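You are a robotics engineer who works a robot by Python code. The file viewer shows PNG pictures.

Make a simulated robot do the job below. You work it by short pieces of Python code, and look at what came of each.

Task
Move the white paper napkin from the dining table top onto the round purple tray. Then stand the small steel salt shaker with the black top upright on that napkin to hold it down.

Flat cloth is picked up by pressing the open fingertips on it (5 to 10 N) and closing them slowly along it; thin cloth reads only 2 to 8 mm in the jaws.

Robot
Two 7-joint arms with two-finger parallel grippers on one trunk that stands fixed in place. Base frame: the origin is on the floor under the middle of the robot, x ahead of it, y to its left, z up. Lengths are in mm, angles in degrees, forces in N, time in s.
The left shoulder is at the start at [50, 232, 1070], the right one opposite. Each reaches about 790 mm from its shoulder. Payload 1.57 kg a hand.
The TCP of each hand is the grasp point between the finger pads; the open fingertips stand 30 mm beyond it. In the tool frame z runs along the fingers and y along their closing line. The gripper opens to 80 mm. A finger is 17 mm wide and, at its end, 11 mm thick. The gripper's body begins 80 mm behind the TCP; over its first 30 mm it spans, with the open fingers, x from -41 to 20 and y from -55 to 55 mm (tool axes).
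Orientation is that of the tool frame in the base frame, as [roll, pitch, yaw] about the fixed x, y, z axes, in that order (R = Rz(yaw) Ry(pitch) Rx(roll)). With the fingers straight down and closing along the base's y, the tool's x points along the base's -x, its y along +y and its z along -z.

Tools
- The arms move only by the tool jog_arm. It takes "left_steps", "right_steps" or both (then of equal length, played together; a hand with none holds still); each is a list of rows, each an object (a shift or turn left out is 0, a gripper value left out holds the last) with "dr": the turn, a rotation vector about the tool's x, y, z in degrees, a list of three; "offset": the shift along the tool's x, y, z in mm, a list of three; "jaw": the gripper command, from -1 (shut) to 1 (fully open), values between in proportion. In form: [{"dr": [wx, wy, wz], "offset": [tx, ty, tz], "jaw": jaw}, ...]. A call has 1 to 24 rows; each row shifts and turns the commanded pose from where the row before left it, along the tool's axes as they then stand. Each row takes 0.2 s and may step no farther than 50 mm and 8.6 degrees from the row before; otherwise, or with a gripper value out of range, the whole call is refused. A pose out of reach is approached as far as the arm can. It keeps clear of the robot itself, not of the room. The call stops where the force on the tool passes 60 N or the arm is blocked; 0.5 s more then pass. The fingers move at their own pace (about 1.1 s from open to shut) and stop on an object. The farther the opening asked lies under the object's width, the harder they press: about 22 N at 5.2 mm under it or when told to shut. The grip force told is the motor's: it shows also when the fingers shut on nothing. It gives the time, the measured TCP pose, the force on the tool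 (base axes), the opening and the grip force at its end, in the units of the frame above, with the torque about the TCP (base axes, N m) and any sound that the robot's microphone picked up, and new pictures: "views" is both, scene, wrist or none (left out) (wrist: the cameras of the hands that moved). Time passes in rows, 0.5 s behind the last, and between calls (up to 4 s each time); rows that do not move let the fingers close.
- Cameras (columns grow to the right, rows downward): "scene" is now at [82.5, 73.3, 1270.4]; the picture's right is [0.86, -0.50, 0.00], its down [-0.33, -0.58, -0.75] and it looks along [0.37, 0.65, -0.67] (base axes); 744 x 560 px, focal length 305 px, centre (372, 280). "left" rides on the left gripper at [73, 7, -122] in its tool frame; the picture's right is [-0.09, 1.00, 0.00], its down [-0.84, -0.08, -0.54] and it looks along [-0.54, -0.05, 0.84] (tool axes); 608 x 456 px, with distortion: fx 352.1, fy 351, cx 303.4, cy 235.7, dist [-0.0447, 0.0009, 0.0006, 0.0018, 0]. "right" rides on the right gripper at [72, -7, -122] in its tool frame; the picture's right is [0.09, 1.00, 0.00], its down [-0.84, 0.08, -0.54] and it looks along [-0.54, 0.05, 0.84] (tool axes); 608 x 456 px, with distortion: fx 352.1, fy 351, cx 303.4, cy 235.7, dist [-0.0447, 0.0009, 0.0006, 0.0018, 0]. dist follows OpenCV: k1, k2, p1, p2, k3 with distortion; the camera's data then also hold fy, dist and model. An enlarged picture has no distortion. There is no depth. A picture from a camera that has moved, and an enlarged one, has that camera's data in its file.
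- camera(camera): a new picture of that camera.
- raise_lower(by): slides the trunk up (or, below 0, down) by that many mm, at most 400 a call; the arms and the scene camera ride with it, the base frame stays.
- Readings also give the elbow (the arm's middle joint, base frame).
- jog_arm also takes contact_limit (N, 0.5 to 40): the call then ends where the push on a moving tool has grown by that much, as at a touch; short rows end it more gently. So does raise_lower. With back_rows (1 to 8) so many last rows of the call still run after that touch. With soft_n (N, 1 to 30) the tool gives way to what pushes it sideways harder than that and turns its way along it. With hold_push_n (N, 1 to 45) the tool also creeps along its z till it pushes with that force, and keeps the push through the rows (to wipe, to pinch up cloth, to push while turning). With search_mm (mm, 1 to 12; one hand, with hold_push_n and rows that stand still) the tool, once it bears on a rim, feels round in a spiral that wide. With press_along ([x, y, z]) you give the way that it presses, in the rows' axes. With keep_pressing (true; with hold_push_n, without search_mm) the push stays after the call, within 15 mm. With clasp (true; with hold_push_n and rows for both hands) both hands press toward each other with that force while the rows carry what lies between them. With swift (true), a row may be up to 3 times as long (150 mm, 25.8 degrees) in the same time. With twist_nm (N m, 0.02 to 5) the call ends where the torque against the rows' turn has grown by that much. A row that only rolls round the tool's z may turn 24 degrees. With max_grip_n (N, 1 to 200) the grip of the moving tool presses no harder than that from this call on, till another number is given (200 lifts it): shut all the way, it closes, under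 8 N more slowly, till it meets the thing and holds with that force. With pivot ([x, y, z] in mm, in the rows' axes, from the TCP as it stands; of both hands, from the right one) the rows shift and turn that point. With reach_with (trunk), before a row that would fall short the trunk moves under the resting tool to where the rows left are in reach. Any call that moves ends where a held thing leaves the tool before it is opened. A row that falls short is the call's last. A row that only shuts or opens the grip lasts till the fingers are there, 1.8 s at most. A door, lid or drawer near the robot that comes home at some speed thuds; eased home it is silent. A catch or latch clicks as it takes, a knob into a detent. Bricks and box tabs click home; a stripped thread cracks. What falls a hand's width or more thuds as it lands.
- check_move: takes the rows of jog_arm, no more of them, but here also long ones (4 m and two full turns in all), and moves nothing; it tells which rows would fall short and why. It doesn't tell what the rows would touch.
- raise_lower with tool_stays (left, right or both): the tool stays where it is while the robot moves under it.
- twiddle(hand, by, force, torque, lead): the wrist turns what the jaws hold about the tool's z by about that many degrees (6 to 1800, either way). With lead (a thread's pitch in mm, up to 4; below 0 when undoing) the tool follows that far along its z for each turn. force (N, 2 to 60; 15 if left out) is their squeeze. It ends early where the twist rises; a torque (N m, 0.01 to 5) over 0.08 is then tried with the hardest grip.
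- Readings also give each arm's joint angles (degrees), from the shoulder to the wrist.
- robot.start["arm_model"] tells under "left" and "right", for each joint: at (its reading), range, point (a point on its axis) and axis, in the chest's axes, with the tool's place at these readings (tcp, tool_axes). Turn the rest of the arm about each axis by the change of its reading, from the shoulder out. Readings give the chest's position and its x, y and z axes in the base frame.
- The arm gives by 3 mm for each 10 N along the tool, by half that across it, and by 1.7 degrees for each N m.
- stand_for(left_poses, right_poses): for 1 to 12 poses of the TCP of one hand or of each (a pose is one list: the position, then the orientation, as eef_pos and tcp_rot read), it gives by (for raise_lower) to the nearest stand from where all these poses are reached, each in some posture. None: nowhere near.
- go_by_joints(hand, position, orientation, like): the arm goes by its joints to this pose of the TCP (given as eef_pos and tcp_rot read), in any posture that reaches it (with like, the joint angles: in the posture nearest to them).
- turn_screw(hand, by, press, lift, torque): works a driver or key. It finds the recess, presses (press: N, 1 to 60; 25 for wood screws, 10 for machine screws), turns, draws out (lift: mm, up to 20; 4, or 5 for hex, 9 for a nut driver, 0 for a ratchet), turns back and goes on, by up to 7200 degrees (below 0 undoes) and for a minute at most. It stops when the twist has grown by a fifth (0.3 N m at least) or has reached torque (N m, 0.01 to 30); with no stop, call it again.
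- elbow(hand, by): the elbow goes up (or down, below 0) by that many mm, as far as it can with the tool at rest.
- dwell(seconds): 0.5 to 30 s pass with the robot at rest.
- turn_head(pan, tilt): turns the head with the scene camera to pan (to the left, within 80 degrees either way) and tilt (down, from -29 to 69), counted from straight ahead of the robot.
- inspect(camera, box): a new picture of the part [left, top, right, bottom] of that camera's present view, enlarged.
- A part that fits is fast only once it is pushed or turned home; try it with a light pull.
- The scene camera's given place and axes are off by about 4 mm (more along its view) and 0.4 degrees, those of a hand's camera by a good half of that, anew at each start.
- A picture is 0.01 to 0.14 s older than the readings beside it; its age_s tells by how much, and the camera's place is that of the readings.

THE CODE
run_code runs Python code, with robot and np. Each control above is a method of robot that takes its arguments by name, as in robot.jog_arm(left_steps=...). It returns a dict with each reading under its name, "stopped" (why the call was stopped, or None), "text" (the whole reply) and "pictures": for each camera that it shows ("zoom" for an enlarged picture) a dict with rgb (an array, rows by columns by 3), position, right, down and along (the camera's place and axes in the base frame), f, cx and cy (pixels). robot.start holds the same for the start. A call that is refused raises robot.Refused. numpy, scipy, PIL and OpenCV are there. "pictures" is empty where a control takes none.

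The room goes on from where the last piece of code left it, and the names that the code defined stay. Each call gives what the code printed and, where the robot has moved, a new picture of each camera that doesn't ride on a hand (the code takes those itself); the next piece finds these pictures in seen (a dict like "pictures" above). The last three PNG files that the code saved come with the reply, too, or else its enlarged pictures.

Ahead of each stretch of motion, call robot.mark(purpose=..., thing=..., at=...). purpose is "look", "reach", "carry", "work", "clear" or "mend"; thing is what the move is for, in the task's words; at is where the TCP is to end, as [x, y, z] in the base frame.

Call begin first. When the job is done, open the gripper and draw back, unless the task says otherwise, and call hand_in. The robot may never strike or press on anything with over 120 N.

Request:
begin()

```text
The code runs in /workdir/runs/start0.
clock: 0.0
left_eef_pos: [367.7, 437.7, 1068.1]
left_tcp_rot: [-179.9, -0.1, -180.0]
left_wrist_force: [-0.9, -0.2, 0.5]
left_ft_torque: [-0.03, 0.0, 0.01]
left_finger_gap: 79.9
left_gripper_force: 0.0
left_joint angles: [-5.5, 126.7, 13.1, 91.7, 126.7, -94.0, 9.2]
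left_elbow: [87.7, 465.1, 1246.1]
right_eef_pos: [406.9, 55.8, 970.4]
right_tcp_rot: [-180.0, 0.0, 179.9]
right_wrist_force: [0.1, 0.3, 0.1]
right_ft_torque: [0.01, 0.02, 0.0]
right_finger_gap: 80.0
right_gripper_force: 0.0
right_joint angles: [94.5, -0.4, -74.0, 79.5, -88.4, 106.5, -99.2]
right_elbow: [343.7, -214.8, 1098.3]
trunk travel left (down, up): [-239.0, 204.0]
chest position: [0.1, 0.1, 1070.6]
chest axes: [[1.0, 0.0004, 0.0], [-0.0004, 1.0, 0.0], [0.0, 0.0, 1.0]]
head pan, tilt: [59.9, 41.8]
at 0 s; pictures: scene
```

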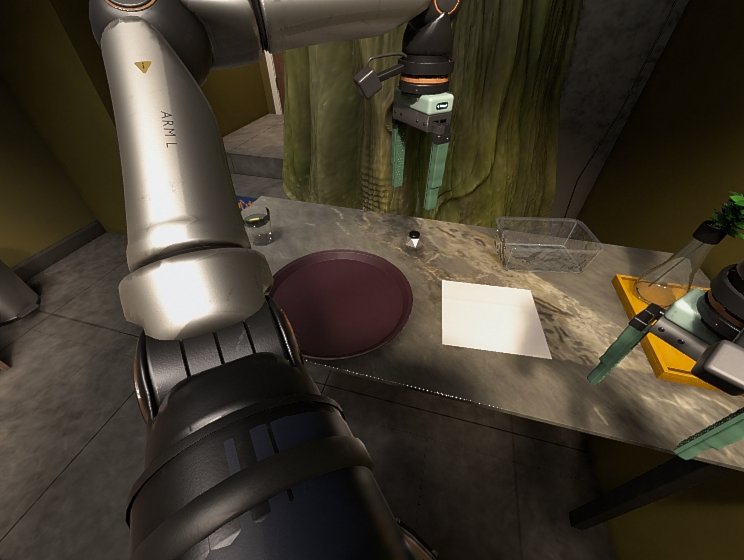

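```python
import numpy as np, cv2
from PIL import Image
S=robot.start
print(S.keys())
p=S['pictures']['scene']; print({k:v for k,v in p.items() if k!='rgb'})
print(S['arm_model'])
L=robot.camera(camera='left')['pictures']['left'];R_=robot.camera(camera='right')['pictures']['right']
print({k:v for k,v in L.items() if k!='rgb'})
Image.fromarray(L['rgb']).save('l.png');Image.fromarray(R_['rgb']).save('r.png')
z=robot.inspect(camera='scene',box=[250,180,590,400])['pictures']['zoom']
print({k:v for k,v in z.items() if k!='rgb'})
Image.fromarray(z['rgb']).save('z.png')
```

```text
dict_keys(['stopped', 'text', 'clock', 'left_eef_pos', 'left_tcp_rot', 'left_wrist_force', 'left_ft_torque', 'left_finger_gap', 'left_gripper_force', 'left_joint angles', 'left_elbow', 'right_eef_pos', 'right_tcp_rot', 'right_wrist_force', 'right_ft_torque', 'right_finger_gap', 'right_gripper_force', 'right_joint angles', 'right_elbow', 'trunk travel left (down, up)', 'chest position', 'chest axes', 'head pan, tilt', 'pictures', 'arm_model'])
{'position': array([  82.5,   73.3, 1270.4]), 'right': array([ 0.865 , -0.5017,  0.    ]), 'down': array([-0.3341, -0.576 , -0.7461]), 'along': array([ 0.3743,  0.6454, -0.6659]), 'f': 305.2, 'cx': 372.0, 'cy': 280.0, 'age_s': 0.134}
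{'left': {'at': [-5.46, 126.66, 13.08, 91.72, 126.73, -94.02, 9.2], 'range': [[-66.0, 170.0], [-23.0, 147.0], [-147.0, 147.0], [2.0, 144.0], [-164.0, 164.0], [-115.0, 115.0], [-172.0, 172.0]], 'point': [[50.0, 167.7, 0.0], [50.0, 232.1, 0.0], [55.0, 303.0, 52.5], [86.5, 465.6, 176.8], [178.0, 467.1, 195.1], [368.8, 436.3, 208.7], [368.8, 436.3, 153.7]], 'axis': [[0.0, -1.0, 0.0], [0.9955, 0.0, -0.0951], [-0.0568, -0.8022, -0.5943], [0.1509, 0.5815, -0.7994], [-0.9848, 0.1591, -0.0702], [-0.1595, -0.9872, -0.0001], [0.0, -0.0001, 1.0]], 'slides': [False, False, False, False, False, False, False], 'tcp': [368.9, 436.3, -1.3], 'tool_axes': [[-1.0, -0.0004, 0.0], [-0.0004, 1.0, 0.0001], [0.0, 0.0001, -1.0]]}, 'right': {'at': [94.48, -0.42, -73.96, 79.48, -88.42, 106.53, -99.21], 'range': [[-66.0, 170.0], [-23.0, 147.0], [-147.0, 147.0], [2.0, 144.0], [-164.0, 164.0], [-115.0, 115.0], [-172.0, 172.0]], 'point': [[50.0, -167.7, 0.0], [50.0, -232.1, 0.0], [138.1, -231.4, 6.9], [343.0, -210.7, 28.5], [376.8, -127.8, 55.0], [406.6, 55.6, 110.1], [406.6, 55.6, 55.1]], 'axis': [[0.0, -1.0, 0.0], [0.0781, 0.0, -0.9969], [0.9969, 0.0073, 0.0781], [-0.0731, -0.2763, 0.9583], [0.154, 0.9462, 0.2846], [-0.987, 0.1607, -0.0002], [0.0002, 0.0001, -1.0]], 'slides': [False, False, False, False, False, False, False], 'tcp': [406.6, 55.6, -99.9], 'tool_axes': [[-1.0, 0.0006, -0.0002], [0.0006, 1.0, 0.0001], [0.0002, 0.0001, -1.0]]}}
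{'position': array([ 296.5,  441. , 1190.9]), 'right': array([9.000e-02, 9.959e-01, 7.000e-04]), 'down': array([ 0.8366, -0.0761,  0.5424]), 'along': array([ 0.5403, -0.0483, -0.8401]), 'f': 352.1, 'cx': 303.4, 'cy': 235.7, 'fy': 351.0, 'dist': array([-0.0447,  0.0009,  0.0006,  0.0018,  0.    ]), 'model': 'radial', 'age_s': 0.142}
{'position': array([  82.5,   73.3, 1270.4]), 'right': array([ 0.865 , -0.5017,  0.    ]), 'down': array([-0.3341, -0.576 , -0.7461]), 'along': array([ 0.3743,  0.6454, -0.6659]), 'f': 667.8, 'cx': 267.0, 'cy': 258.1, 'age_s': 0.134}
at 0 s; pictures: l.png, r.png, z.png
```

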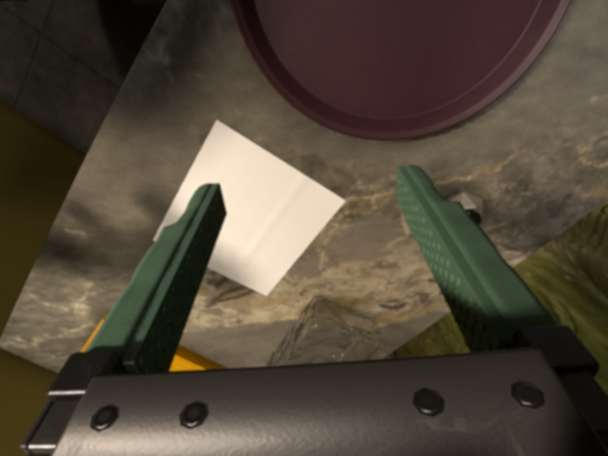

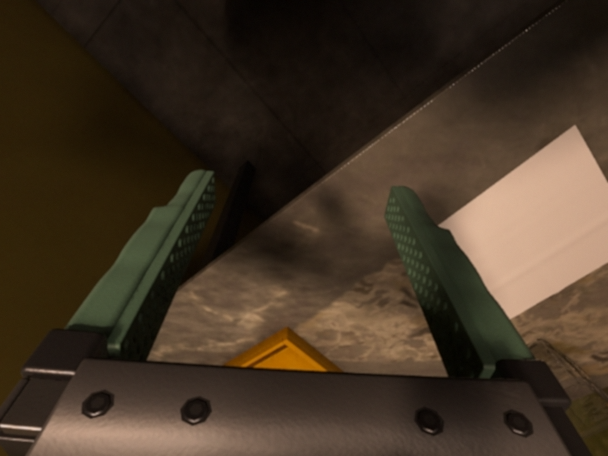

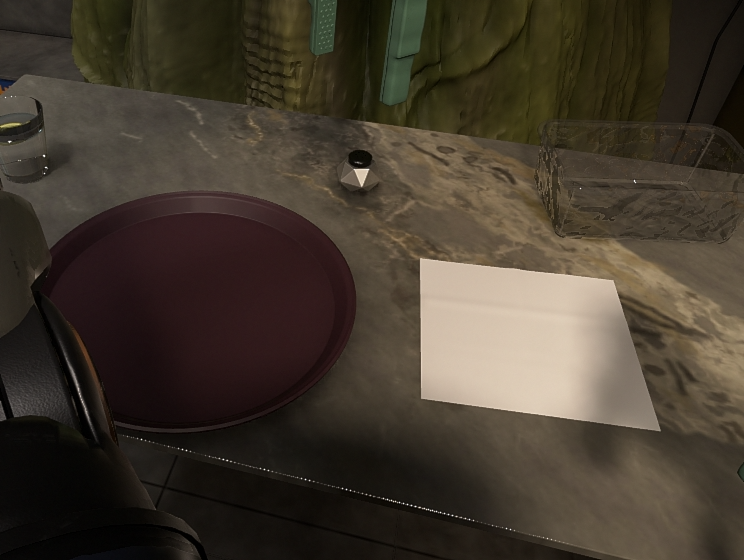

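```python
def ray(p,u,v):
    if 'dist' in p and p.get('dist') is not None:
        K=np.array([[p['f'],0,p['cx']],[0,p.get('fy',p['f']),p['cy']],[0,0,1]])
        x,y=cv2.undistortPoints(np.array([[[u,v]]],float),K,np.array(p['dist'],float))[0,0]
    else:
        x=(u-p['cx'])/p['f'];y=(v-p['cy'])/p.get('fy',p['f'])
    d=np.array(p['along'])+x*np.array(p['right'])+y*np.array(p['down'])
    return np.array(p['position'],float),d/np.linalg.norm(d)
def onz(p,u,v,z):
    o,d=ray(p,u,v);return o+d*(z-o[2])/d[2]
def tri(*rs):
    A=np.zeros((3,3));b=np.zeros(3)
    for o,d in rs:
        M=np.eye(3)-np.outer(d,d);A+=M;b+=M@o
    X=np.linalg.solve(A,b)
    return X.round(1),[round(float(np.linalg.norm(np.cross(X-o,d))),1) for o,d in rs]
def proj(p,X):
    q=np.array(X,float)-p['position'];x=q@p['right']/(q@p['along']);y=q@p['down']/(q@p['along'])
    if p.get('dist') is not None:
        k1,k2,p1,p2,k3=p['dist'];r=x*x+y*y;s=1+k1*r+k2*r*r
        x,y=x*s+2*p1*x*y+p2*(r+2*x*x),y*s+p1*(r+2*y*y)+2*p2*x*y
    return np.array([p['cx']+p['f']*x,p['cy']+p.get('fy',p['f'])*y])
Z0=z
print('A',tri(ray(z,420.5,259),ray(L,346,201)))
print('B',tri(ray(z,612.5,280),ray(L,267,295)))
print('C',tri(ray(z,661,431),ray(L,153,239),ray(R_,440,225)))
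print('D',tri(ray(z,421.5,399),ray(L,217,120),ray(R_,576,125)))
zs=robot.inspect(camera='scene',box=[384,218,444,263])['pictures']['zoom'];Image.fromarray(zs['rgb']).save('zs.png')
zl=robot.inspect(camera='left',box=[420,170,520,245])['pictures']['zoom'];Image.fromarray(zl['rgb']).save('zl.png')
zn=robot.inspect(camera='scene',box=[425,265,565,370])['pictures']['zoom'];Image.fromarray(zn['rgb']).save('zn.png')
```

```text
A (array([522.8, 479.8, 758.2]), [0.4, 0.4])
B (array([685.5, 345.9, 757.5]), [0.4, 0.4])
C (array([530.5, 201.9, 780.3]), [15.9, 15.6, 22.0])
D (array([399.3, 326. , 751.6]), [3.8, 1.2, 3.1])
at 0 s; pictures: zs.png, zl.png, zn.png
```

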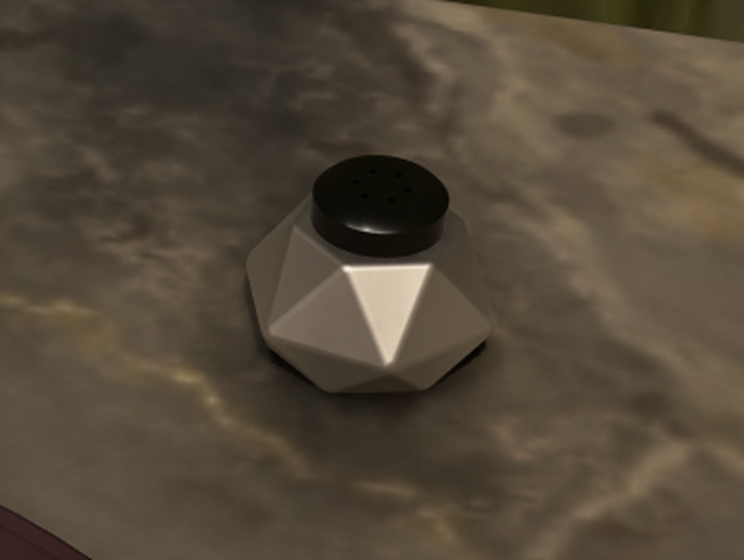

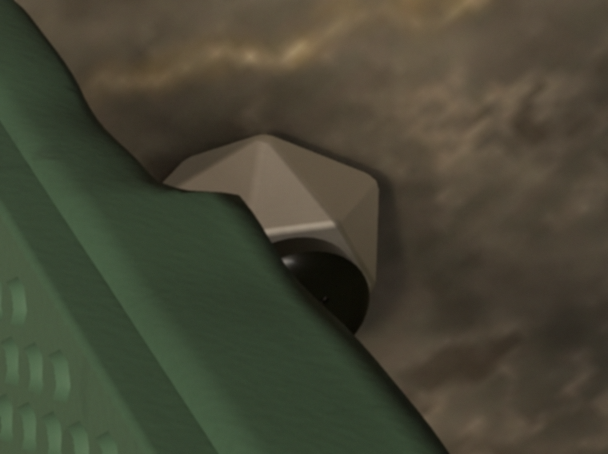

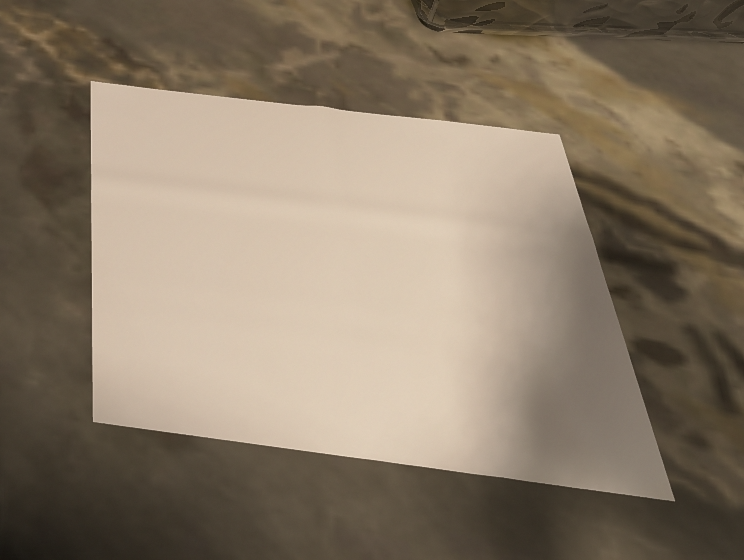

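```python
for zt in (750,756):
    N=np.array([onz(zn,*q,zt) for q in [(91,81),(559.5,134.5),(675,501),(93,421.5)]]);print(N.round(1),N.mean(0),[np.linalg.norm(N[i]-N[i-1]).round(1) for i in range(4)])
    print([onz(L,*q,zt).round(1) for q in [(346,201),(267,295),(217,120)]])
def circ(P):
    P=np.array(P)[:,:2];A=np.c_[2*P,np.ones(len(P))];s=np.linalg.lstsq(A,(P**2).sum(1),rcond=None)[0];r=np.sqrt(s[2]+s[0]**2+s[1]**2);return s[:2].round(1),r.round(1),(np.linalg.norm(P-s[:2],axis=1)-r).round(1)
for zt in (760,770,780,790):
    print(zt,circ([onz(Z0,*q,zt) for q in [(200,190),(356,300),(190,432),(300,213),(100,212),(315,384),(51,250)]]),circ([onz(L,*q,zt) for q in [(231,0),(392,140),(571,0),(280,95),(500,98)]]))
print('cap',tri(ray(zs,381,185),ray(zl,310,297)))
print('vert',tri(ray(zs,270,331),ray(zl,262,138)))
print('vert2',tri(ray(zs,247,265),ray(zl,376,180)))
print('vert2',tri(ray(zs,295,229),ray(zl,333,224)))
for q in [(247,265),(270,331),(389,363),(492,328)]: print(onz(zs,*q,775).round(1))
for q in [(331,392),(425,390)]: print(onz(zs,*q,755).round(1))
for q in [(311,200),(450,203),(381,185)]: print(onz(zs,*q,805).round(1))
zt_=robot.inspect(camera='scene',box=[255,235,425,365])['pictures']['zoom'];Image.fromarray(np.clip(zt_['rgb']*2.0,0,255).astype('uint8')).save('zt.png')
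```

```text
[[530.2 487.4 750. ]
 [694.3 349.1 750. ]
 [565.8 194.5 750. ]
 [401.3 331.7 750. ]] [547.89227679 340.67288543 750.        ] [np.float64(202.2), np.float64(214.5), np.float64(201.0), np.float64(214.2)]
[array([527.6, 480.4, 750. ]), array([692.7, 344.1, 750. ]), array([400. , 324.4, 750. ])]
[[525.1 482.6 756. ]
 [687.2 345.9 756. ]
 [560.2 193.1 756. ]
 [397.6 328.7 756. ]] [542.52649343 337.59018498 756.        ] [np.float64(199.9), np.float64(212.1), np.float64(198.7), np.float64(211.7)]
[array([524.4, 479.8, 756. ]), array([687.3, 345.5, 756. ]), array([398.6, 326. , 756. ])]
760 (array([272.2, 566.9]), np.float64(182.0), array([ 0.2, -2.2,  1. ,  0.7,  2. ,  0.8, -2.5])) (array([262.8, 547.3]), np.float64(180.3), array([-0. , -1. , -0.5,  0.4,  1.1]))
770 (array([268.5, 557.3]), np.float64(178.5), array([ 0.2, -2.1,  1. ,  0.7,  1.9,  0.8, -2.5])) (array([263.6, 544.8]), np.float64(176.1), array([-0. , -1. , -0.5,  0.4,  1. ]))
780 (array([264.8, 547.6]), np.float64(174.9), array([ 0.2, -2.1,  0.9,  0.7,  1.9,  0.8, -2.4])) (array([264.4, 542.3]), np.float64(171.9), array([-0. , -0.9, -0.5,  0.4,  1. ]))
790 (array([261. , 537.9]), np.float64(171.3), array([ 0.2, -2. ,  0.9,  0.7,  1.9,  0.7, -2.4])) (array([265.2, 539.9]), np.float64(167.7), array([-0. , -0.9, -0.4,  0.4,  1. ]))
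cap (array([540.6, 633.4, 806.2]), [2.7, 2.7])
vert (array([513.6, 630.5, 778.9]), [0.5, 0.5])
vert2 (array([528.3, 659.6, 774.6]), [0.1, 0.1])
vert2 (array([526.8, 641.4, 795.4]), [0.3, 0.3])
[528.  659.1 775. ]
[517.5 634.8 775. ]
[533.5 611.3 775. ]
[561.6 610.6 775. ]
[533.3 630.4 755. ]
[552.5 620.2 755. ]
[527.9 637.6 805. ]
[553.8 621.1 805. ]
[544.9 634.7 805. ]
at 0 s; pictures: zt.png
```

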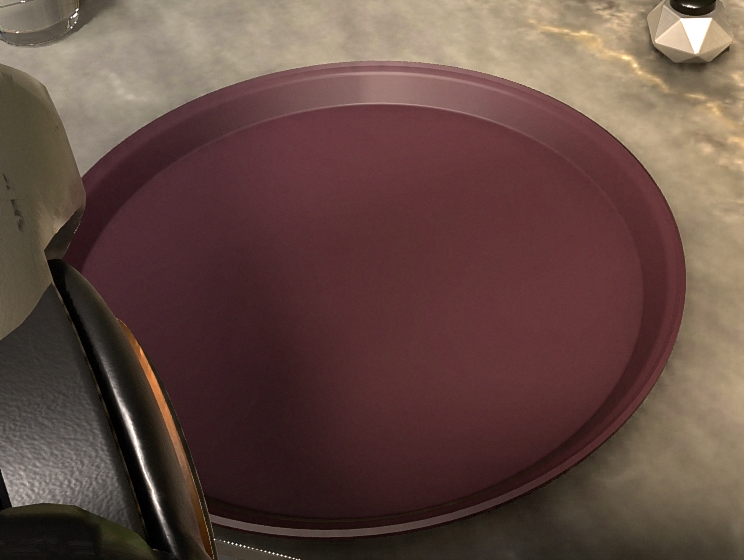

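```python
from scipy.spatial.transform import Rotation as Rot, Slerp
from scipy.interpolate import CubicSpline, PchipInterpolator
def Rm(rpy): return Rot.from_euler('xyz',rpy,degrees=True).as_matrix()
def rpy(R): return Rot.from_matrix(R).as_euler('xyz',degrees=True)
def ori(yaz,lean=0):
    a=np.radians(yaz);y=np.array([np.cos(a),np.sin(a),0]);o=np.array([np.sin(a),-np.cos(a),0]);l=np.radians(lean)
    zz=o*np.sin(l)+np.array([0,0,-np.cos(l)]);return np.c_[np.cross(y,zz),y,zz]
def pose(r): return np.array(r['left_eef_pos'],float),Rm(r['left_tcp_rot'])
def torows(P,Rs,J=None):
    rows=[]
    for i in range(1,len(P)):
        d={'offset':(Rs[i-1].T@(P[i]-P[i-1])).round(3).tolist(),'dr':np.degrees(Rot.from_matrix(Rs[i-1].T@Rs[i]).as_rotvec()).round(3).tolist()}
        if J is not None:d['jaw']=float(J[i])
        rows.append(d)
    return rows
def path(p0,R0,pts,R1,n,jaw=None,rspan=(0,1)):
    W=np.array([p0]+list(pts),float);s=np.r_[0,np.cumsum(np.linalg.norm(np.diff(W,axis=0),axis=1))];s/=s[-1]
    f=PchipInterpolator(s,W);t=np.linspace(0,1,n+1);u=0.5-0.5*np.cos(np.pi*t);u=0.8*u+0.2*t
    P=f(u);sl=Slerp([0,1],Rot.from_matrix([R0,R1]));ur=np.clip((u-rspan[0])/(rspan[1]-rspan[0]),0,1);Rs=sl(ur).as_matrix()
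    J=None if jaw is None else jaw[0]+(jaw[1]-jaw[0])*u
    return torows(P,Rs,J)
def show(r):
    print('stopped',r['stopped']);print({k:v for k,v in r.items() if k.startswith('left') or k in('clock','chest position') or 'sound' in k})
NA=np.array([524.7,481]);NB=np.array([687.2,345.7]);NC=np.array([560.5,192]);ND=np.array([398.2,327.3])
ncen=(NA+NB+NC+ND)/4;u_=((NA+ND)-(NB+NC));u_/=np.linalg.norm(u_);yaz=np.degrees(np.arctan2(u_[1],u_[0]))
pin=(NA+ND)/2-u_*48;print(ncen,u_,yaz,pin)
TC=np.array([264.5,544.])
p0,R0=pose(S)
rows=path(p0,R0,[[pin[0]-8,pin[1]+4,880],[*pin,812]],ori(yaz),12,rspan=(0,0.9))
for r in rows:r['jaw']=0.4
print(max(np.linalg.norm(r['offset']) for r in rows),max(np.linalg.norm(r['dr']) for r in rows))
print(robot.check_move(left_steps=rows)['text'])
pl=TC+u_*58
for ps in ([[*pin,785,*rpy(ori(yaz))]],[[*pl,790,*rpy(ori(yaz))]],[[544,636,790,*rpy(ori(154,0))]],[[544,636,790,*rpy(ori(154,25))]],[[544,636,790,*rpy(ori(154,30))]],[[544,636,790,*rpy(ori(154,35))]],[[*TC,795,*rpy(ori(154,30))]]):
    print(np.round(ps),robot.stand_for(left_poses=[list(map(float,q)) for q in ps])['text'])
print('box',onz(p,503,268,756),onz(p,583,272,756),'glass',onz(p,261,240,756))
```

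```text
[542.65 336.5 ] [-0.76829883  0.64009133] 140.20137006458657 [498.32834383 373.42561626]
36.104817476342404 6.704027819154691
every row is in reach
[[ 498.  373.  785. -180.    0. -130.]] by: -100.0
[[ 220.  581.  790. -180.    0. -130.]] by: 0.0
[[ 544.  636.  790. -180.    0. -116.]] by: None
[[ 544.  636.  790. -180.   25. -116.]] by: None
[[ 544.  636.  790. -180.   30. -116.]] by: -100.0
[[ 544.  636.  790. -180.   35. -116.]] by: -100.0
[[ 264.  544.  795. -180.   30. -116.]] by: 0.0
box [695.61030925 439.12490066 756.        ] [863.30076243 322.92063745 756.        ] glass [176.20570895 891.24577842 756.        ]
at 0 s; pictures: scene
```

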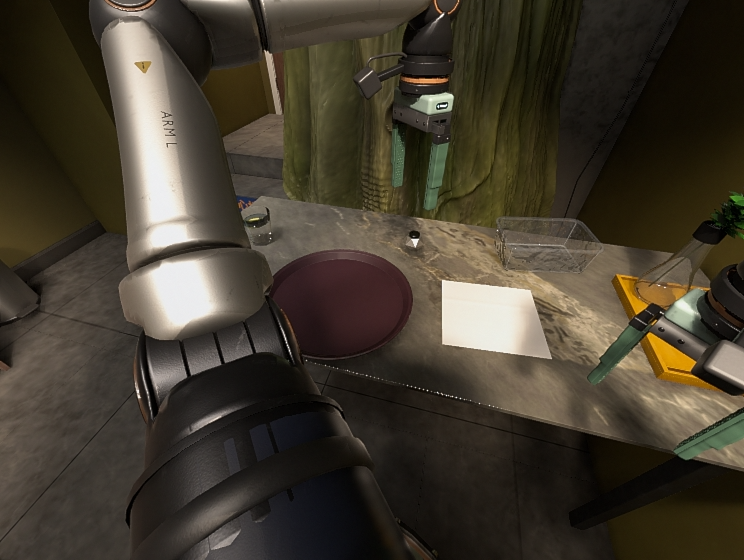

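```python
def chk(lst,start=None):
    P=[start[0]]+[np.array(a,float) for a,b in lst];Rs=[start[1]]+[b for a,b in lst]
    return robot.check_move(left_steps=torows(P,Rs))['text']
st=(p0,R0)
print(chk([([*pin,812],ori(yaz)),([*pin,775],ori(yaz)),([*(pin+u_*80),900],ori(yaz)),([*pl,790],ori(yaz))],st))
for ya,le in [(154,25),(154,30),(154,35),(154,40),(94,30),(94,40)]:
    print(ya,le,chk([([*pl,850],ori(yaz)),([500,580,880],ori(ya,le)),([544,636,787],ori(ya,le)),([520,626,860],ori(ya,le)),([*TC,850],ori(ya,le)),([*TC,790],ori(ya,le))],st))
print('edge',onz(p,303,362,756),onz(p,500,410,756),onz(p,690,459,756))
print('yellow',onz(p,657,379,770),onz(p,614,276,770))
```

```text
every row is in reach
154 25 every row is in reach
154 30 every row is in reach
154 35 every row is in reach
154 40 every row is in reach
94 30 every row is in reach
94 40 every row is in reach
edge [135.32879678 431.96442615 756.        ] [393.51808607 172.46769982 756.        ] [585.777393   -27.00116785 756.        ]
yellow [674.25686753  67.82384808 770.        ] [894.39881433 267.88587845 770.        ]
at 0 s; pictures: scene
```

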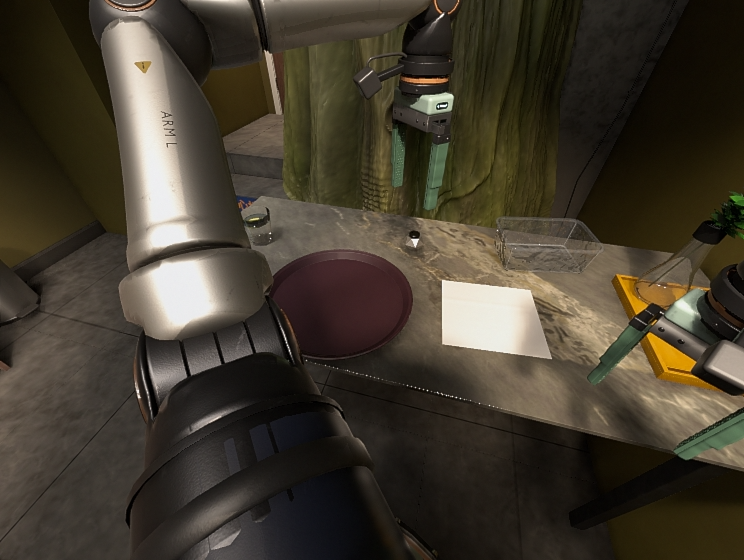

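```python
robot.mark(purpose='reach',thing='white paper napkin',at=[float(pin[0]),float(pin[1]),785.])
r=robot.jog_arm(left_steps=rows,views='wrist');show(r)
W1=r['pictures']['left'];Image.fromarray(W1['rgb']).save('l.png')
```

```text
stopped None
{'clock': 2.9, 'left_eef_pos': [499.8, 372.5, 813.5], 'left_tcp_rot': [179.9, 0.1, -130.1], 'left_wrist_force': [0.1, 0.4, 0.0], 'left_ft_torque': [-0.03, 0.01, 0.03], 'left_finger_gap': 55.9, 'left_gripper_force': 0.0, 'left_joint angles': [-60.2, 139.5, 26.6, 78.7, 125.8, -57.0, 64.4], 'left_elbow': [258.1, 417.3, 1169.7], "left joints allow a turn about the tool's z of": [240.0, -110.0], 'chest position': [0.1, 0.1, 1070.3]}
at 3 s; pictures: scene, l.png
```

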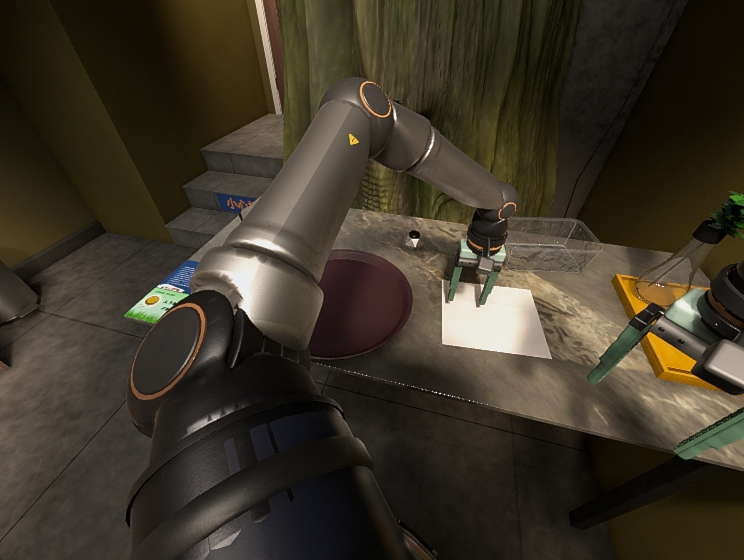

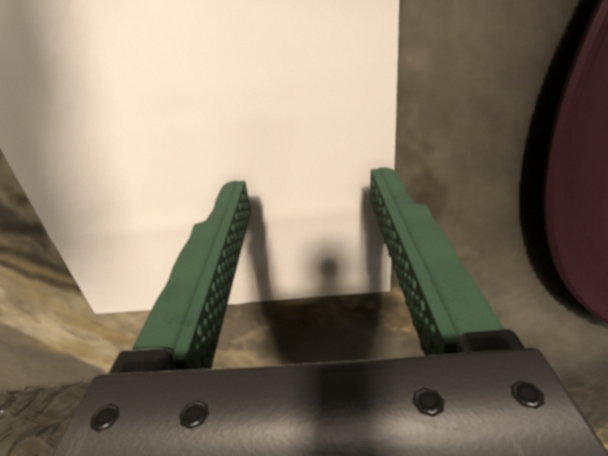

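```python
print(tri(ray(W1,391,291),ray(L,346,201),ray(zn,91,81)),onz(W1,391,291,755),onz(W1,95,313,755),onz(W1,398,50,755))
e=onz(W1,395,170,755)[:2];print('edge dist',(e-np.array(r['left_eef_pos'][:2]))@u_)
r=robot.jog_arm(left_steps=[{'offset':[0,0,5]}]*4+[{'offset':[0,0,2]}]*10,contact_limit=3,views='wrist');show(r)
W2=r['pictures']['left'];Image.fromarray(W2['rgb']).save('l.png')
```

```text
(array([522.2, 479.3, 757.5]), [2.9, 1.4, 1.8]) [520.78248099 478.3508015  755.        ] [685.99482182 342.55281325 755.        ] [427.09657743 362.35713557 755.        ]
edge dist 50.320033989602926
stopped stopped in row 12 (left hand): the force on the tool changed by as much as was asked; the commanded pose now lies on the row's line, as far along as the tool got
{'clock': 5.9, 'left_eef_pos': [500.9, 372.4, 780.8], 'left_tcp_rot': [179.9, 0.1, -130.1], 'left_wrist_force': [0.0, -0.1, 0.6], 'left_ft_torque': [-0.02, 0.01, 0.01], 'left_finger_gap': 55.9, 'left_gripper_force': 0.1, 'left_joint angles': [-65.1, 140.2, 27.1, 77.2, 125.3, -53.4, 64.4], 'left_elbow': [267.6, 415.0, 1154.1], "left joints allow a turn about the tool's z of": [230.0, -110.0], 'chest position': [0.1, 0.1, 1070.3]}
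at 6 s; pictures: scene, l.png
```

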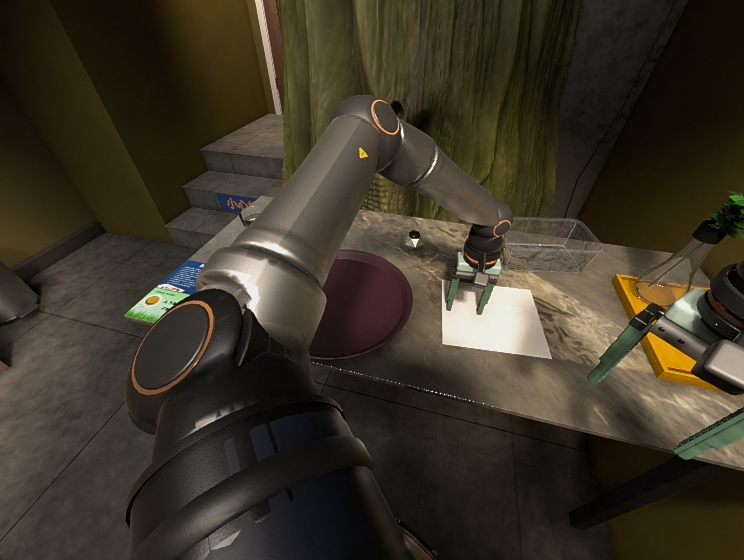

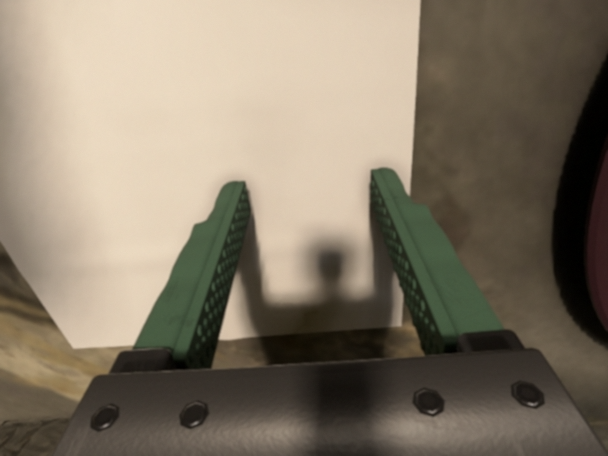

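```python
robot.mark(purpose='work',thing='white paper napkin',at=[500.9,372.4,780.5])
rows=[{'jaw':0.4}]*4+[{'jaw':float(j)} for j in np.linspace(0.4,-1,15)[1:]]+[{'jaw':-1}]*3
r=robot.jog_arm(left_steps=rows,hold_push_n=7,views='wrist');show(r)
W3=r['pictures']['left'];Image.fromarray(W3['rgb']).save('l.png')
zn2=robot.inspect(camera='scene',box=[425,265,565,370])['pictures']['zoom'];Image.fromarray(zn2['rgb']).save('zn.png')
```

```text
stopped None
{'clock': 10.7, 'left_eef_pos': [500.5, 372.4, 781.8], 'left_tcp_rot': [-179.6, 0.5, -129.8], 'left_wrist_force': [-0.6, -0.1, 5.0], 'left_mean force': [-0.49, 0.19, 6.9], 'left_ft_torque': [0.0, 0.02, -0.02], 'left_finger_gap': 1.9, 'left_gripper_force': 13.8, 'left_joint angles': [-65.0, 139.8, 27.0, 77.5, 124.9, -52.9, 64.8], 'left_elbow': [267.3, 416.0, 1151.0], "left joints allow a turn about the tool's z of": [230.0, -110.0], 'chest position': [-0.3, -0.2, 1070.3]}
at 11 s; pictures: scene, l.png, zn.png
```

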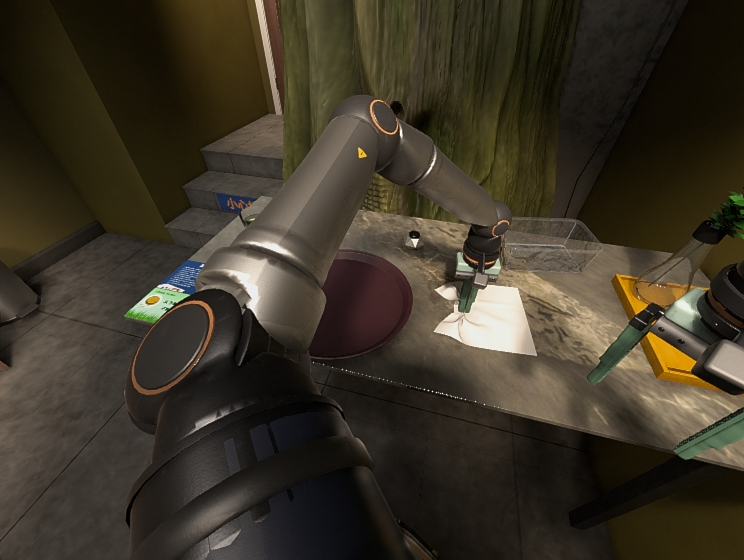

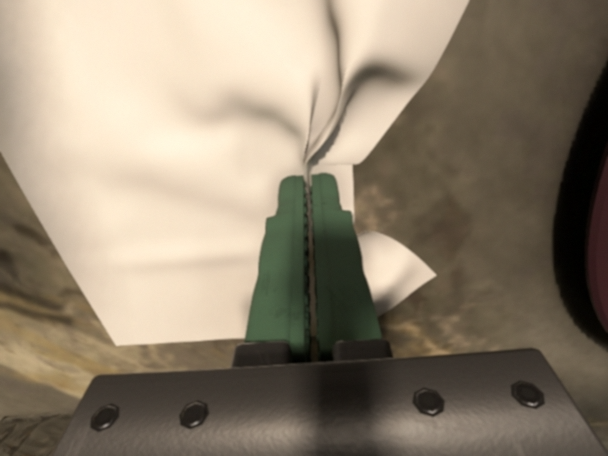

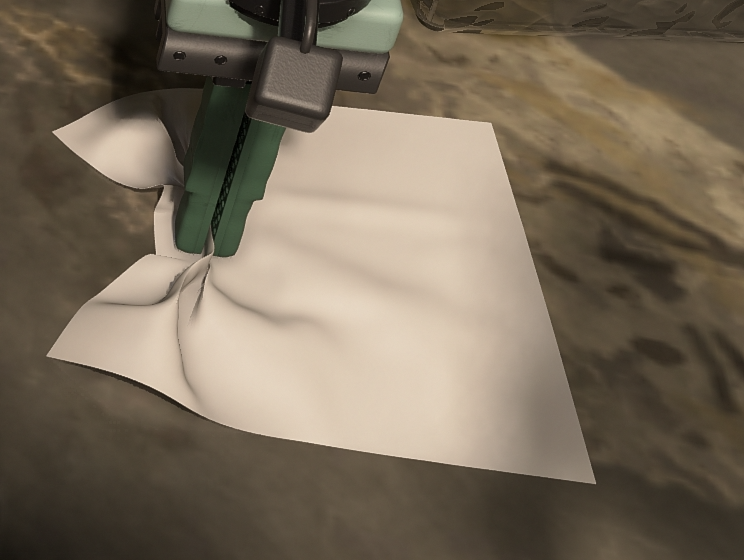

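```python
robot.mark(purpose='carry',thing='white paper napkin',at=[float(pl[0]),float(pl[1]),788.])
pc,Rc=pose(r)
rows=path(pc,Rc,[[*(pc[:2]+u_*3),pc[2]+35],[*(pc[:2]+u_*30),pc[2]+100]],ori(yaz),9)
r=robot.jog_arm(left_steps=rows,views='wrist');show(r)
W4=r['pictures']['left'];Image.fromarray(W4['rgb']).save('l.png')
zn2=robot.inspect(camera='scene',box=[385,225,565,360])['pictures']['zoom'];Image.fromarray(zn2['rgb']).save('zn.png')
Image.fromarray(robot.camera(camera='right')['pictures']['right']['rgb']).save('r.png')
```

```text
stopped None
{'clock': 13.0, 'left_eef_pos': [478.0, 391.0, 878.1], 'left_tcp_rot': [179.5, -0.8, -129.8], 'left_wrist_force': [0.9, 0.8, 0.3], 'left_ft_torque': [0.02, -0.03, 0.02], 'left_finger_gap': 1.9, 'left_gripper_force': 13.8, 'left_joint angles': [-48.5, 134.2, 25.2, 83.2, 125.0, -66.1, 63.4], 'left_elbow': [220.0, 438.8, 1195.8], "left joints allow a turn about the tool's z of": [240.0, -120.0], 'chest position': [0.1, 0.1, 1070.3]}
at 13 s; pictures: scene, l.png, zn.png, r.png
```

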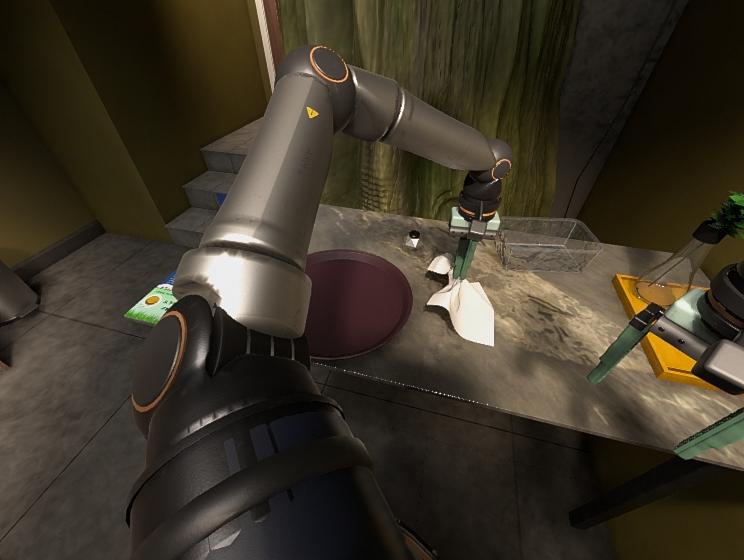

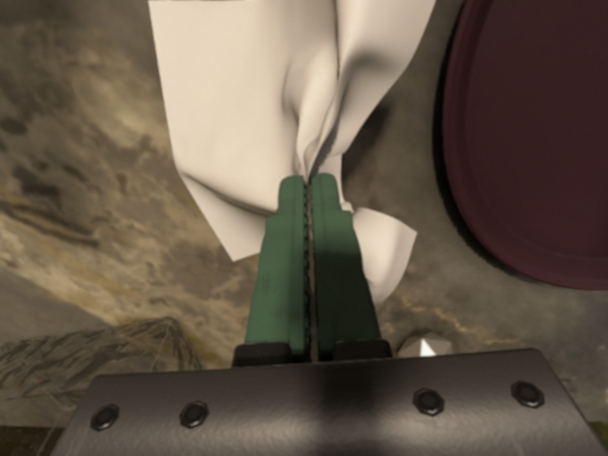

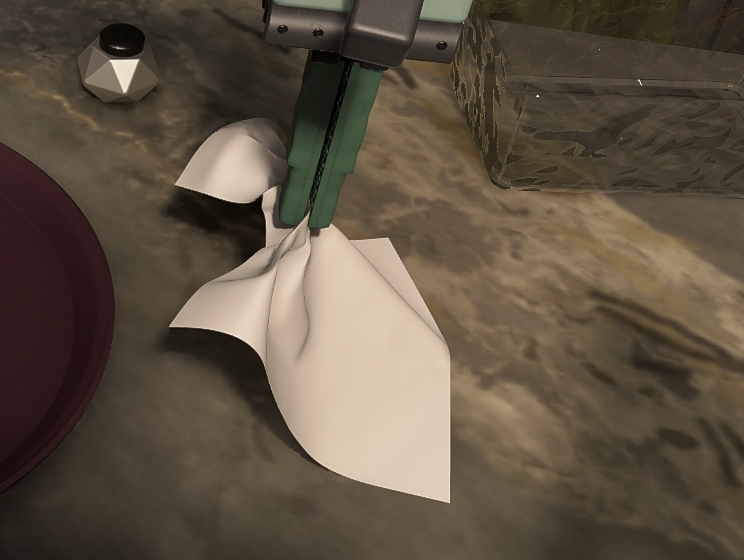

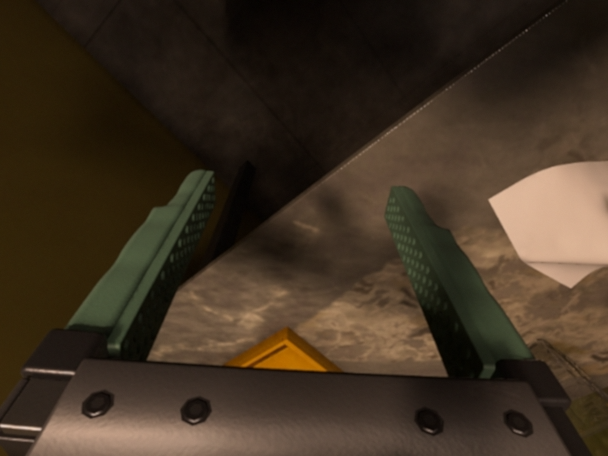

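```python
for zt in (770,775,780):
    pts=[onz(L,*q,zt) for q in [(231,0),(392,140),(571,0),(280,95),(500,98)]]
    p4=[onz(W4,*q,zt) for q in [(466,0),(442,110),(470,225),(530,274),(600,289)]]
    print(zt,circ(pts+p4),circ(p4))
TC=np.array([264.,544.])
pc,Rc=pose(r)
T=lambda s,z_:[*(TC+u_*s),z_]
rows=path(pc,Rc,[[*(pc[:2]+u_*70),932],T(-90,942),T(-25,918),T(8,872),T(34,828),T(47,800)],ori(yaz),22)
print(max(np.linalg.norm(q['offset']) for q in rows),robot.check_move(left_steps=rows)['text'])
robot.mark(purpose='carry',thing='white paper napkin',at=[float(x) for x in T(48,786)])
r=robot.jog_arm(left_steps=rows,views='wrist');show(r)
W5=r['pictures']['left'];Image.fromarray(W5['rgb']).save('l.png')
zn2=robot.inspect(camera='scene',box=[255,235,435,370])['pictures']['zoom'];Image.fromarray(zn2['rgb']).save('zn.png')
```

```text
770 (array([259.2, 545. ]), np.float64(177.1), array([-0.4,  2.5, -0.6,  2.4,  3.3, -0.6, -0.8, -2.7, -3.3, -0.1])) (array([252.1, 545.3]), np.float64(181.2), array([-0.6,  0.9,  0.1, -1. ,  0.5]))
775 (array([260.6, 542.7]), np.float64(174.7), array([-1.4,  1.6,  0.5,  1.1,  3.4,  0.9,  0.7, -1.8, -3.4, -1.6])) (array([255.9, 540.9]), np.float64(177.3), array([-0.6,  0.8,  0.1, -0.9,  0.5]))
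780 (array([262.2, 540.3]), np.float64(172.4), array([-2.4,  0.6,  1.5, -0.3,  3.5,  2.3,  2.1, -0.9, -3.6, -3. ])) (array([259.7, 536.4]), np.float64(173.4), array([-0.5,  0.8,  0.1, -0.9,  0.5]))
27.510044438350146 every row is in reach
stopped None
{'clock': 18.7, 'left_eef_pos': [228.5, 574.8, 797.9], 'left_tcp_rot': [179.9, 0.3, -129.8], 'left_wrist_force': [-0.1, -0.6, 0.0], 'left_ft_torque': [0.01, 0.02, -0.01], 'left_finger_gap': 1.9, 'left_gripper_force': 13.3, 'left_joint angles': [30.9, 115.3, -66.2, 103.4, 106.7, -54.8, 38.4], 'left_elbow': [0.6, 510.1, 1166.3], "left joints allow a turn about the tool's z of": [210.0, -170.0], 'chest position': [-0.6, 0.3, 1068.9]}
at 19 s; pictures: scene, l.png, zn.png
```

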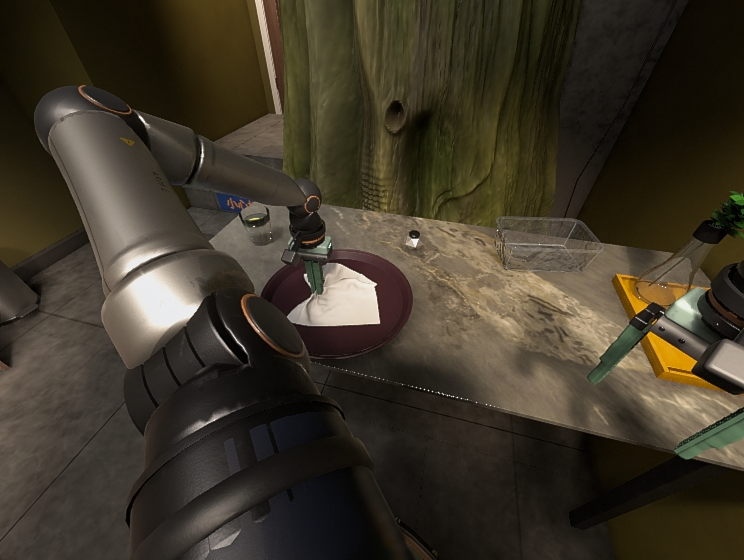

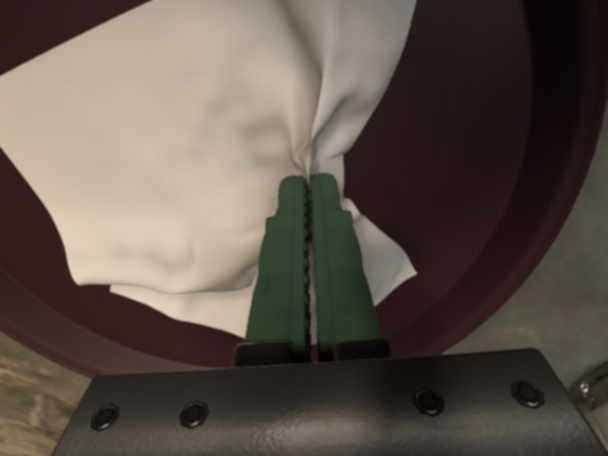

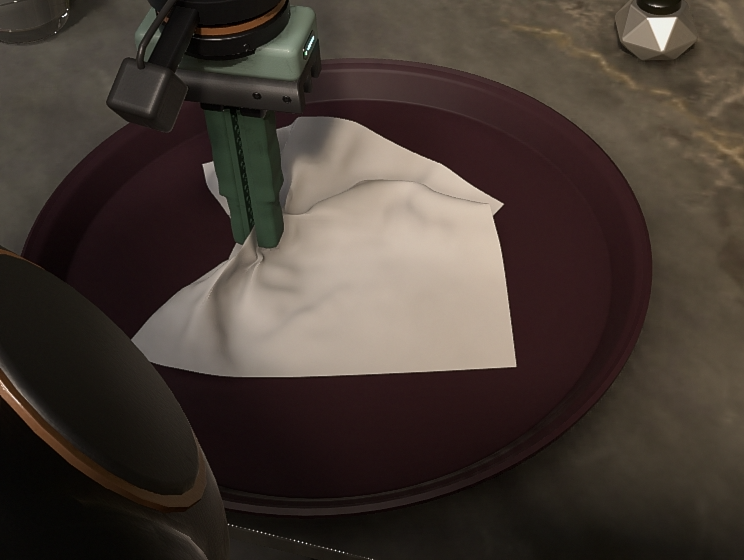

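```python
v_=np.array([u_[1],-u_[0]])
def uv(X): d=np.array(X[:2])-TC;return np.round([d@u_,d@v_],1)
for q in [(516,367),(490,205),(503,204),(203,164),(130,345),(330,117)]: print(q,uv(onz(zn2,*q,757)))
for q in [(75,283),(110,290),(417,272)]: print(q,uv(onz(W5,*q,757)))
zz=robot.inspect(camera='scene',box=[310,255,400,322])['pictures']['zoom'];Image.fromarray(zz['rgb']).save('zn.png')
zz2=robot.inspect(camera='left',box=[0,150,280,360])['pictures']['zoom'];Image.fromarray(zz2['rgb']).save('l.png')
```

```text
(516, 367) [-106.2  -49.1]
(490, 205) [-72.   72.9]
(503, 204) [-79.6  75.1]
(203, 164) [110.5  80.1]
(130, 345) [ 99.7 -68.7]
(330, 117) [ 44.5 138.9]
(75, 283) [-100.7   54.4]
(110, 290) [-80.6  61.9]
(417, 272) [108.   64.9]
at 19 s; pictures: zn.png, l.png
```

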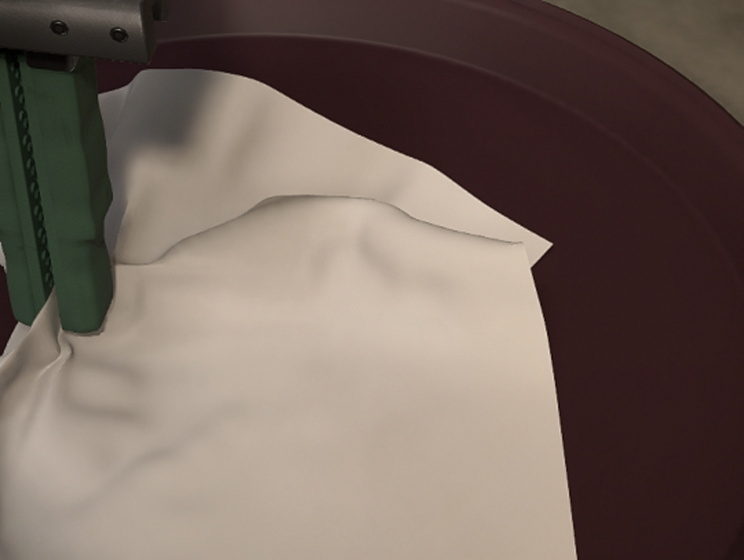

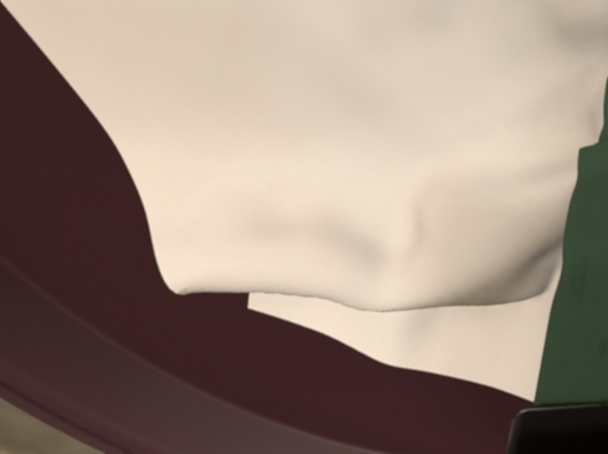

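```python
print('pleat',tri(ray(zz,522,243),ray(zz2,177,293)),'corner',tri(ray(zz,552,243),ray(zz2,248,308)))
r=robot.jog_arm(left_steps=[{'offset':[0,0,3]}]*2+[{'offset':[0,0,1.5]}]*8,contact_limit=2.5);show(r)
if r['stopped']:
    pc,Rc=pose(r)
    robot.mark(purpose='clear',thing='white paper napkin',at=[float(x) for x in pc])
    r=robot.jog_arm(left_steps=[{'jaw':-1}]*2+[{'jaw':float(j)} for j in np.linspace(-1,0.4,11)[1:]],hold_push_n=3,views='wrist');show(r)
    W6=r['pictures']['left'];Image.fromarray(W6['rgb']).save('l.png')
zn2=robot.inspect(camera='scene',box=[255,235,435,370])['pictures']['zoom'];Image.fromarray(zn2['rgb']).save('zn.png')
```

```text
pleat (array([346.5, 524.4, 786.4]), [3.1, 3.1]) corner (array([367.2, 542.1, 762.6]), [3.2, 3.2])
stopped stopped in row 9 (left hand): the force on the tool changed by as much as was asked; the commanded pose now lies on the row's line, as far along as the tool got
{'clock': 21.2, 'left_eef_pos': [226.6, 575.1, 784.9], 'left_tcp_rot': [179.9, 0.4, -129.9], 'left_wrist_force': [-0.9, 0.0, 0.8], 'left_ft_torque': [0.03, -0.03, 0.01], 'left_finger_gap': 1.9, 'left_gripper_force': 12.8, 'left_joint angles': [30.2, 113.8, -67.2, 102.8, 105.6, -53.1, 38.9], 'left_elbow': [6.6, 507.7, 1160.9], "left joints allow a turn about the tool's z of": [210.0, -170.0], 'chest position': [-0.6, 0.2, 1068.9]}
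stopped None
{'clock': 23.8, 'left_eef_pos': [226.4, 575.1, 784.7], 'left_tcp_rot': [180.0, 0.4, -129.8], 'left_wrist_force': [-0.4, 0.4, 3.3], 'left_mean force': [-0.13, 0.02, 2.5], 'left_ft_torque': [-0.01, 0.03, 0.01], 'left_finger_gap': 55.8, 'left_gripper_force': 0.0, 'left_joint angles': [30.3, 113.9, -67.5, 102.9, 105.7, -52.7, 38.8], 'left_elbow': [6.3, 507.5, 1161.6], "left joints allow a turn about the tool's z of": [210.0, -170.0], 'chest position': [-0.7, -0.0, 1068.9]}
at 24 s; pictures: scene, l.png, zn.png
```

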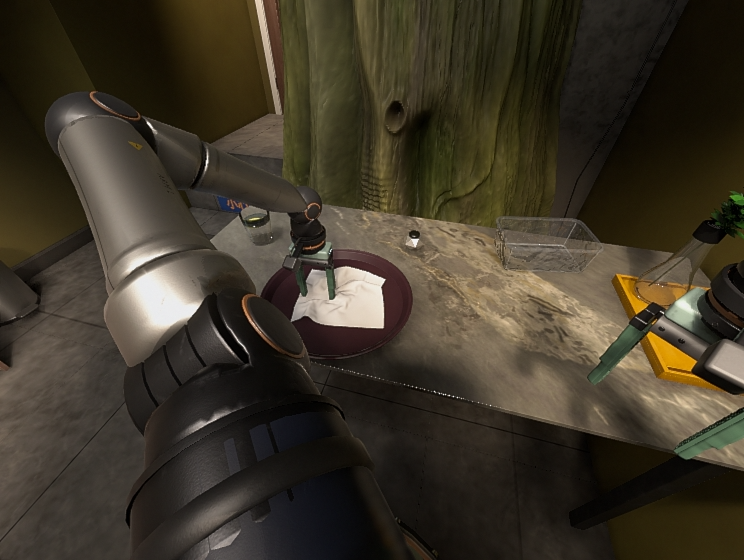

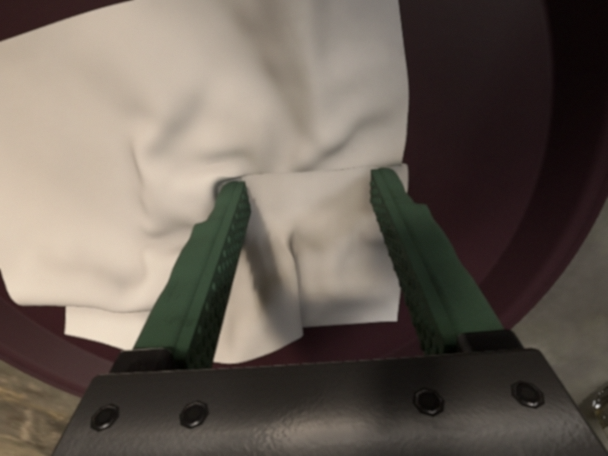

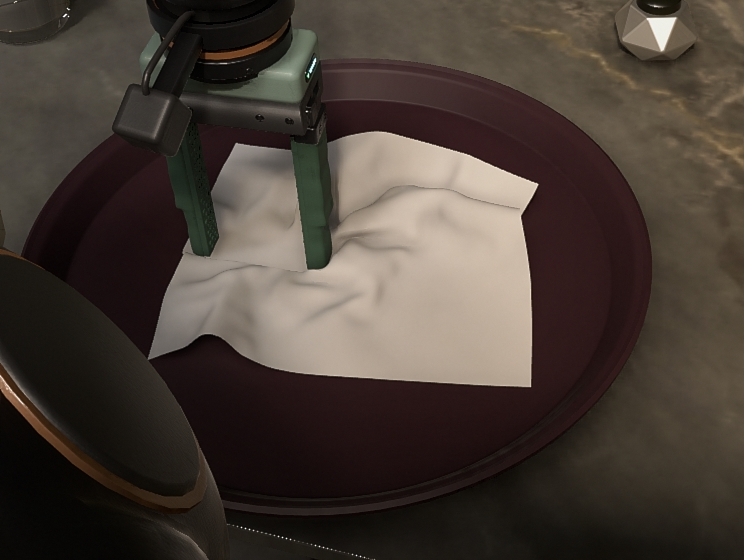

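```python
pc,Rc=pose(r)
tgt=[pc[0]+6,pc[1]-3,pc[2]+70]
robot.mark(purpose='clear',thing='white paper napkin',at=[float(x) for x in tgt])
r=robot.jog_arm(left_steps=path(pc,Rc,[[pc[0],pc[1],pc[2]+35],tgt],ori(yaz),6),views='wrist');show(r)
W7=r['pictures']['left'];Image.fromarray(W7['rgb']).save('l.png')
zn2=robot.inspect(camera='scene',box=[255,235,435,370])['pictures']['zoom'];Image.fromarray(zn2['rgb']).save('zn.png')
```

```text
stopped None
{'clock': 25.6, 'left_eef_pos': [234.8, 571.7, 853.9], 'left_tcp_rot': [-179.9, 0.0, -129.8], 'left_wrist_force': [0.3, -0.4, 0.2], 'left_ft_torque': [-0.04, -0.01, -0.03], 'left_finger_gap': 56.2, 'left_gripper_force': 0.0, 'left_joint angles': [32.8, 119.9, -59.7, 104.4, 110.9, -63.2, 37.1], 'left_elbow': [-15.0, 498.3, 1185.9], "left joints allow a turn about the tool's z of": [210.0, -170.0], 'chest position': [-0.6, 0.2, 1068.9]}
at 26 s; pictures: scene, l.png, zn.png
```

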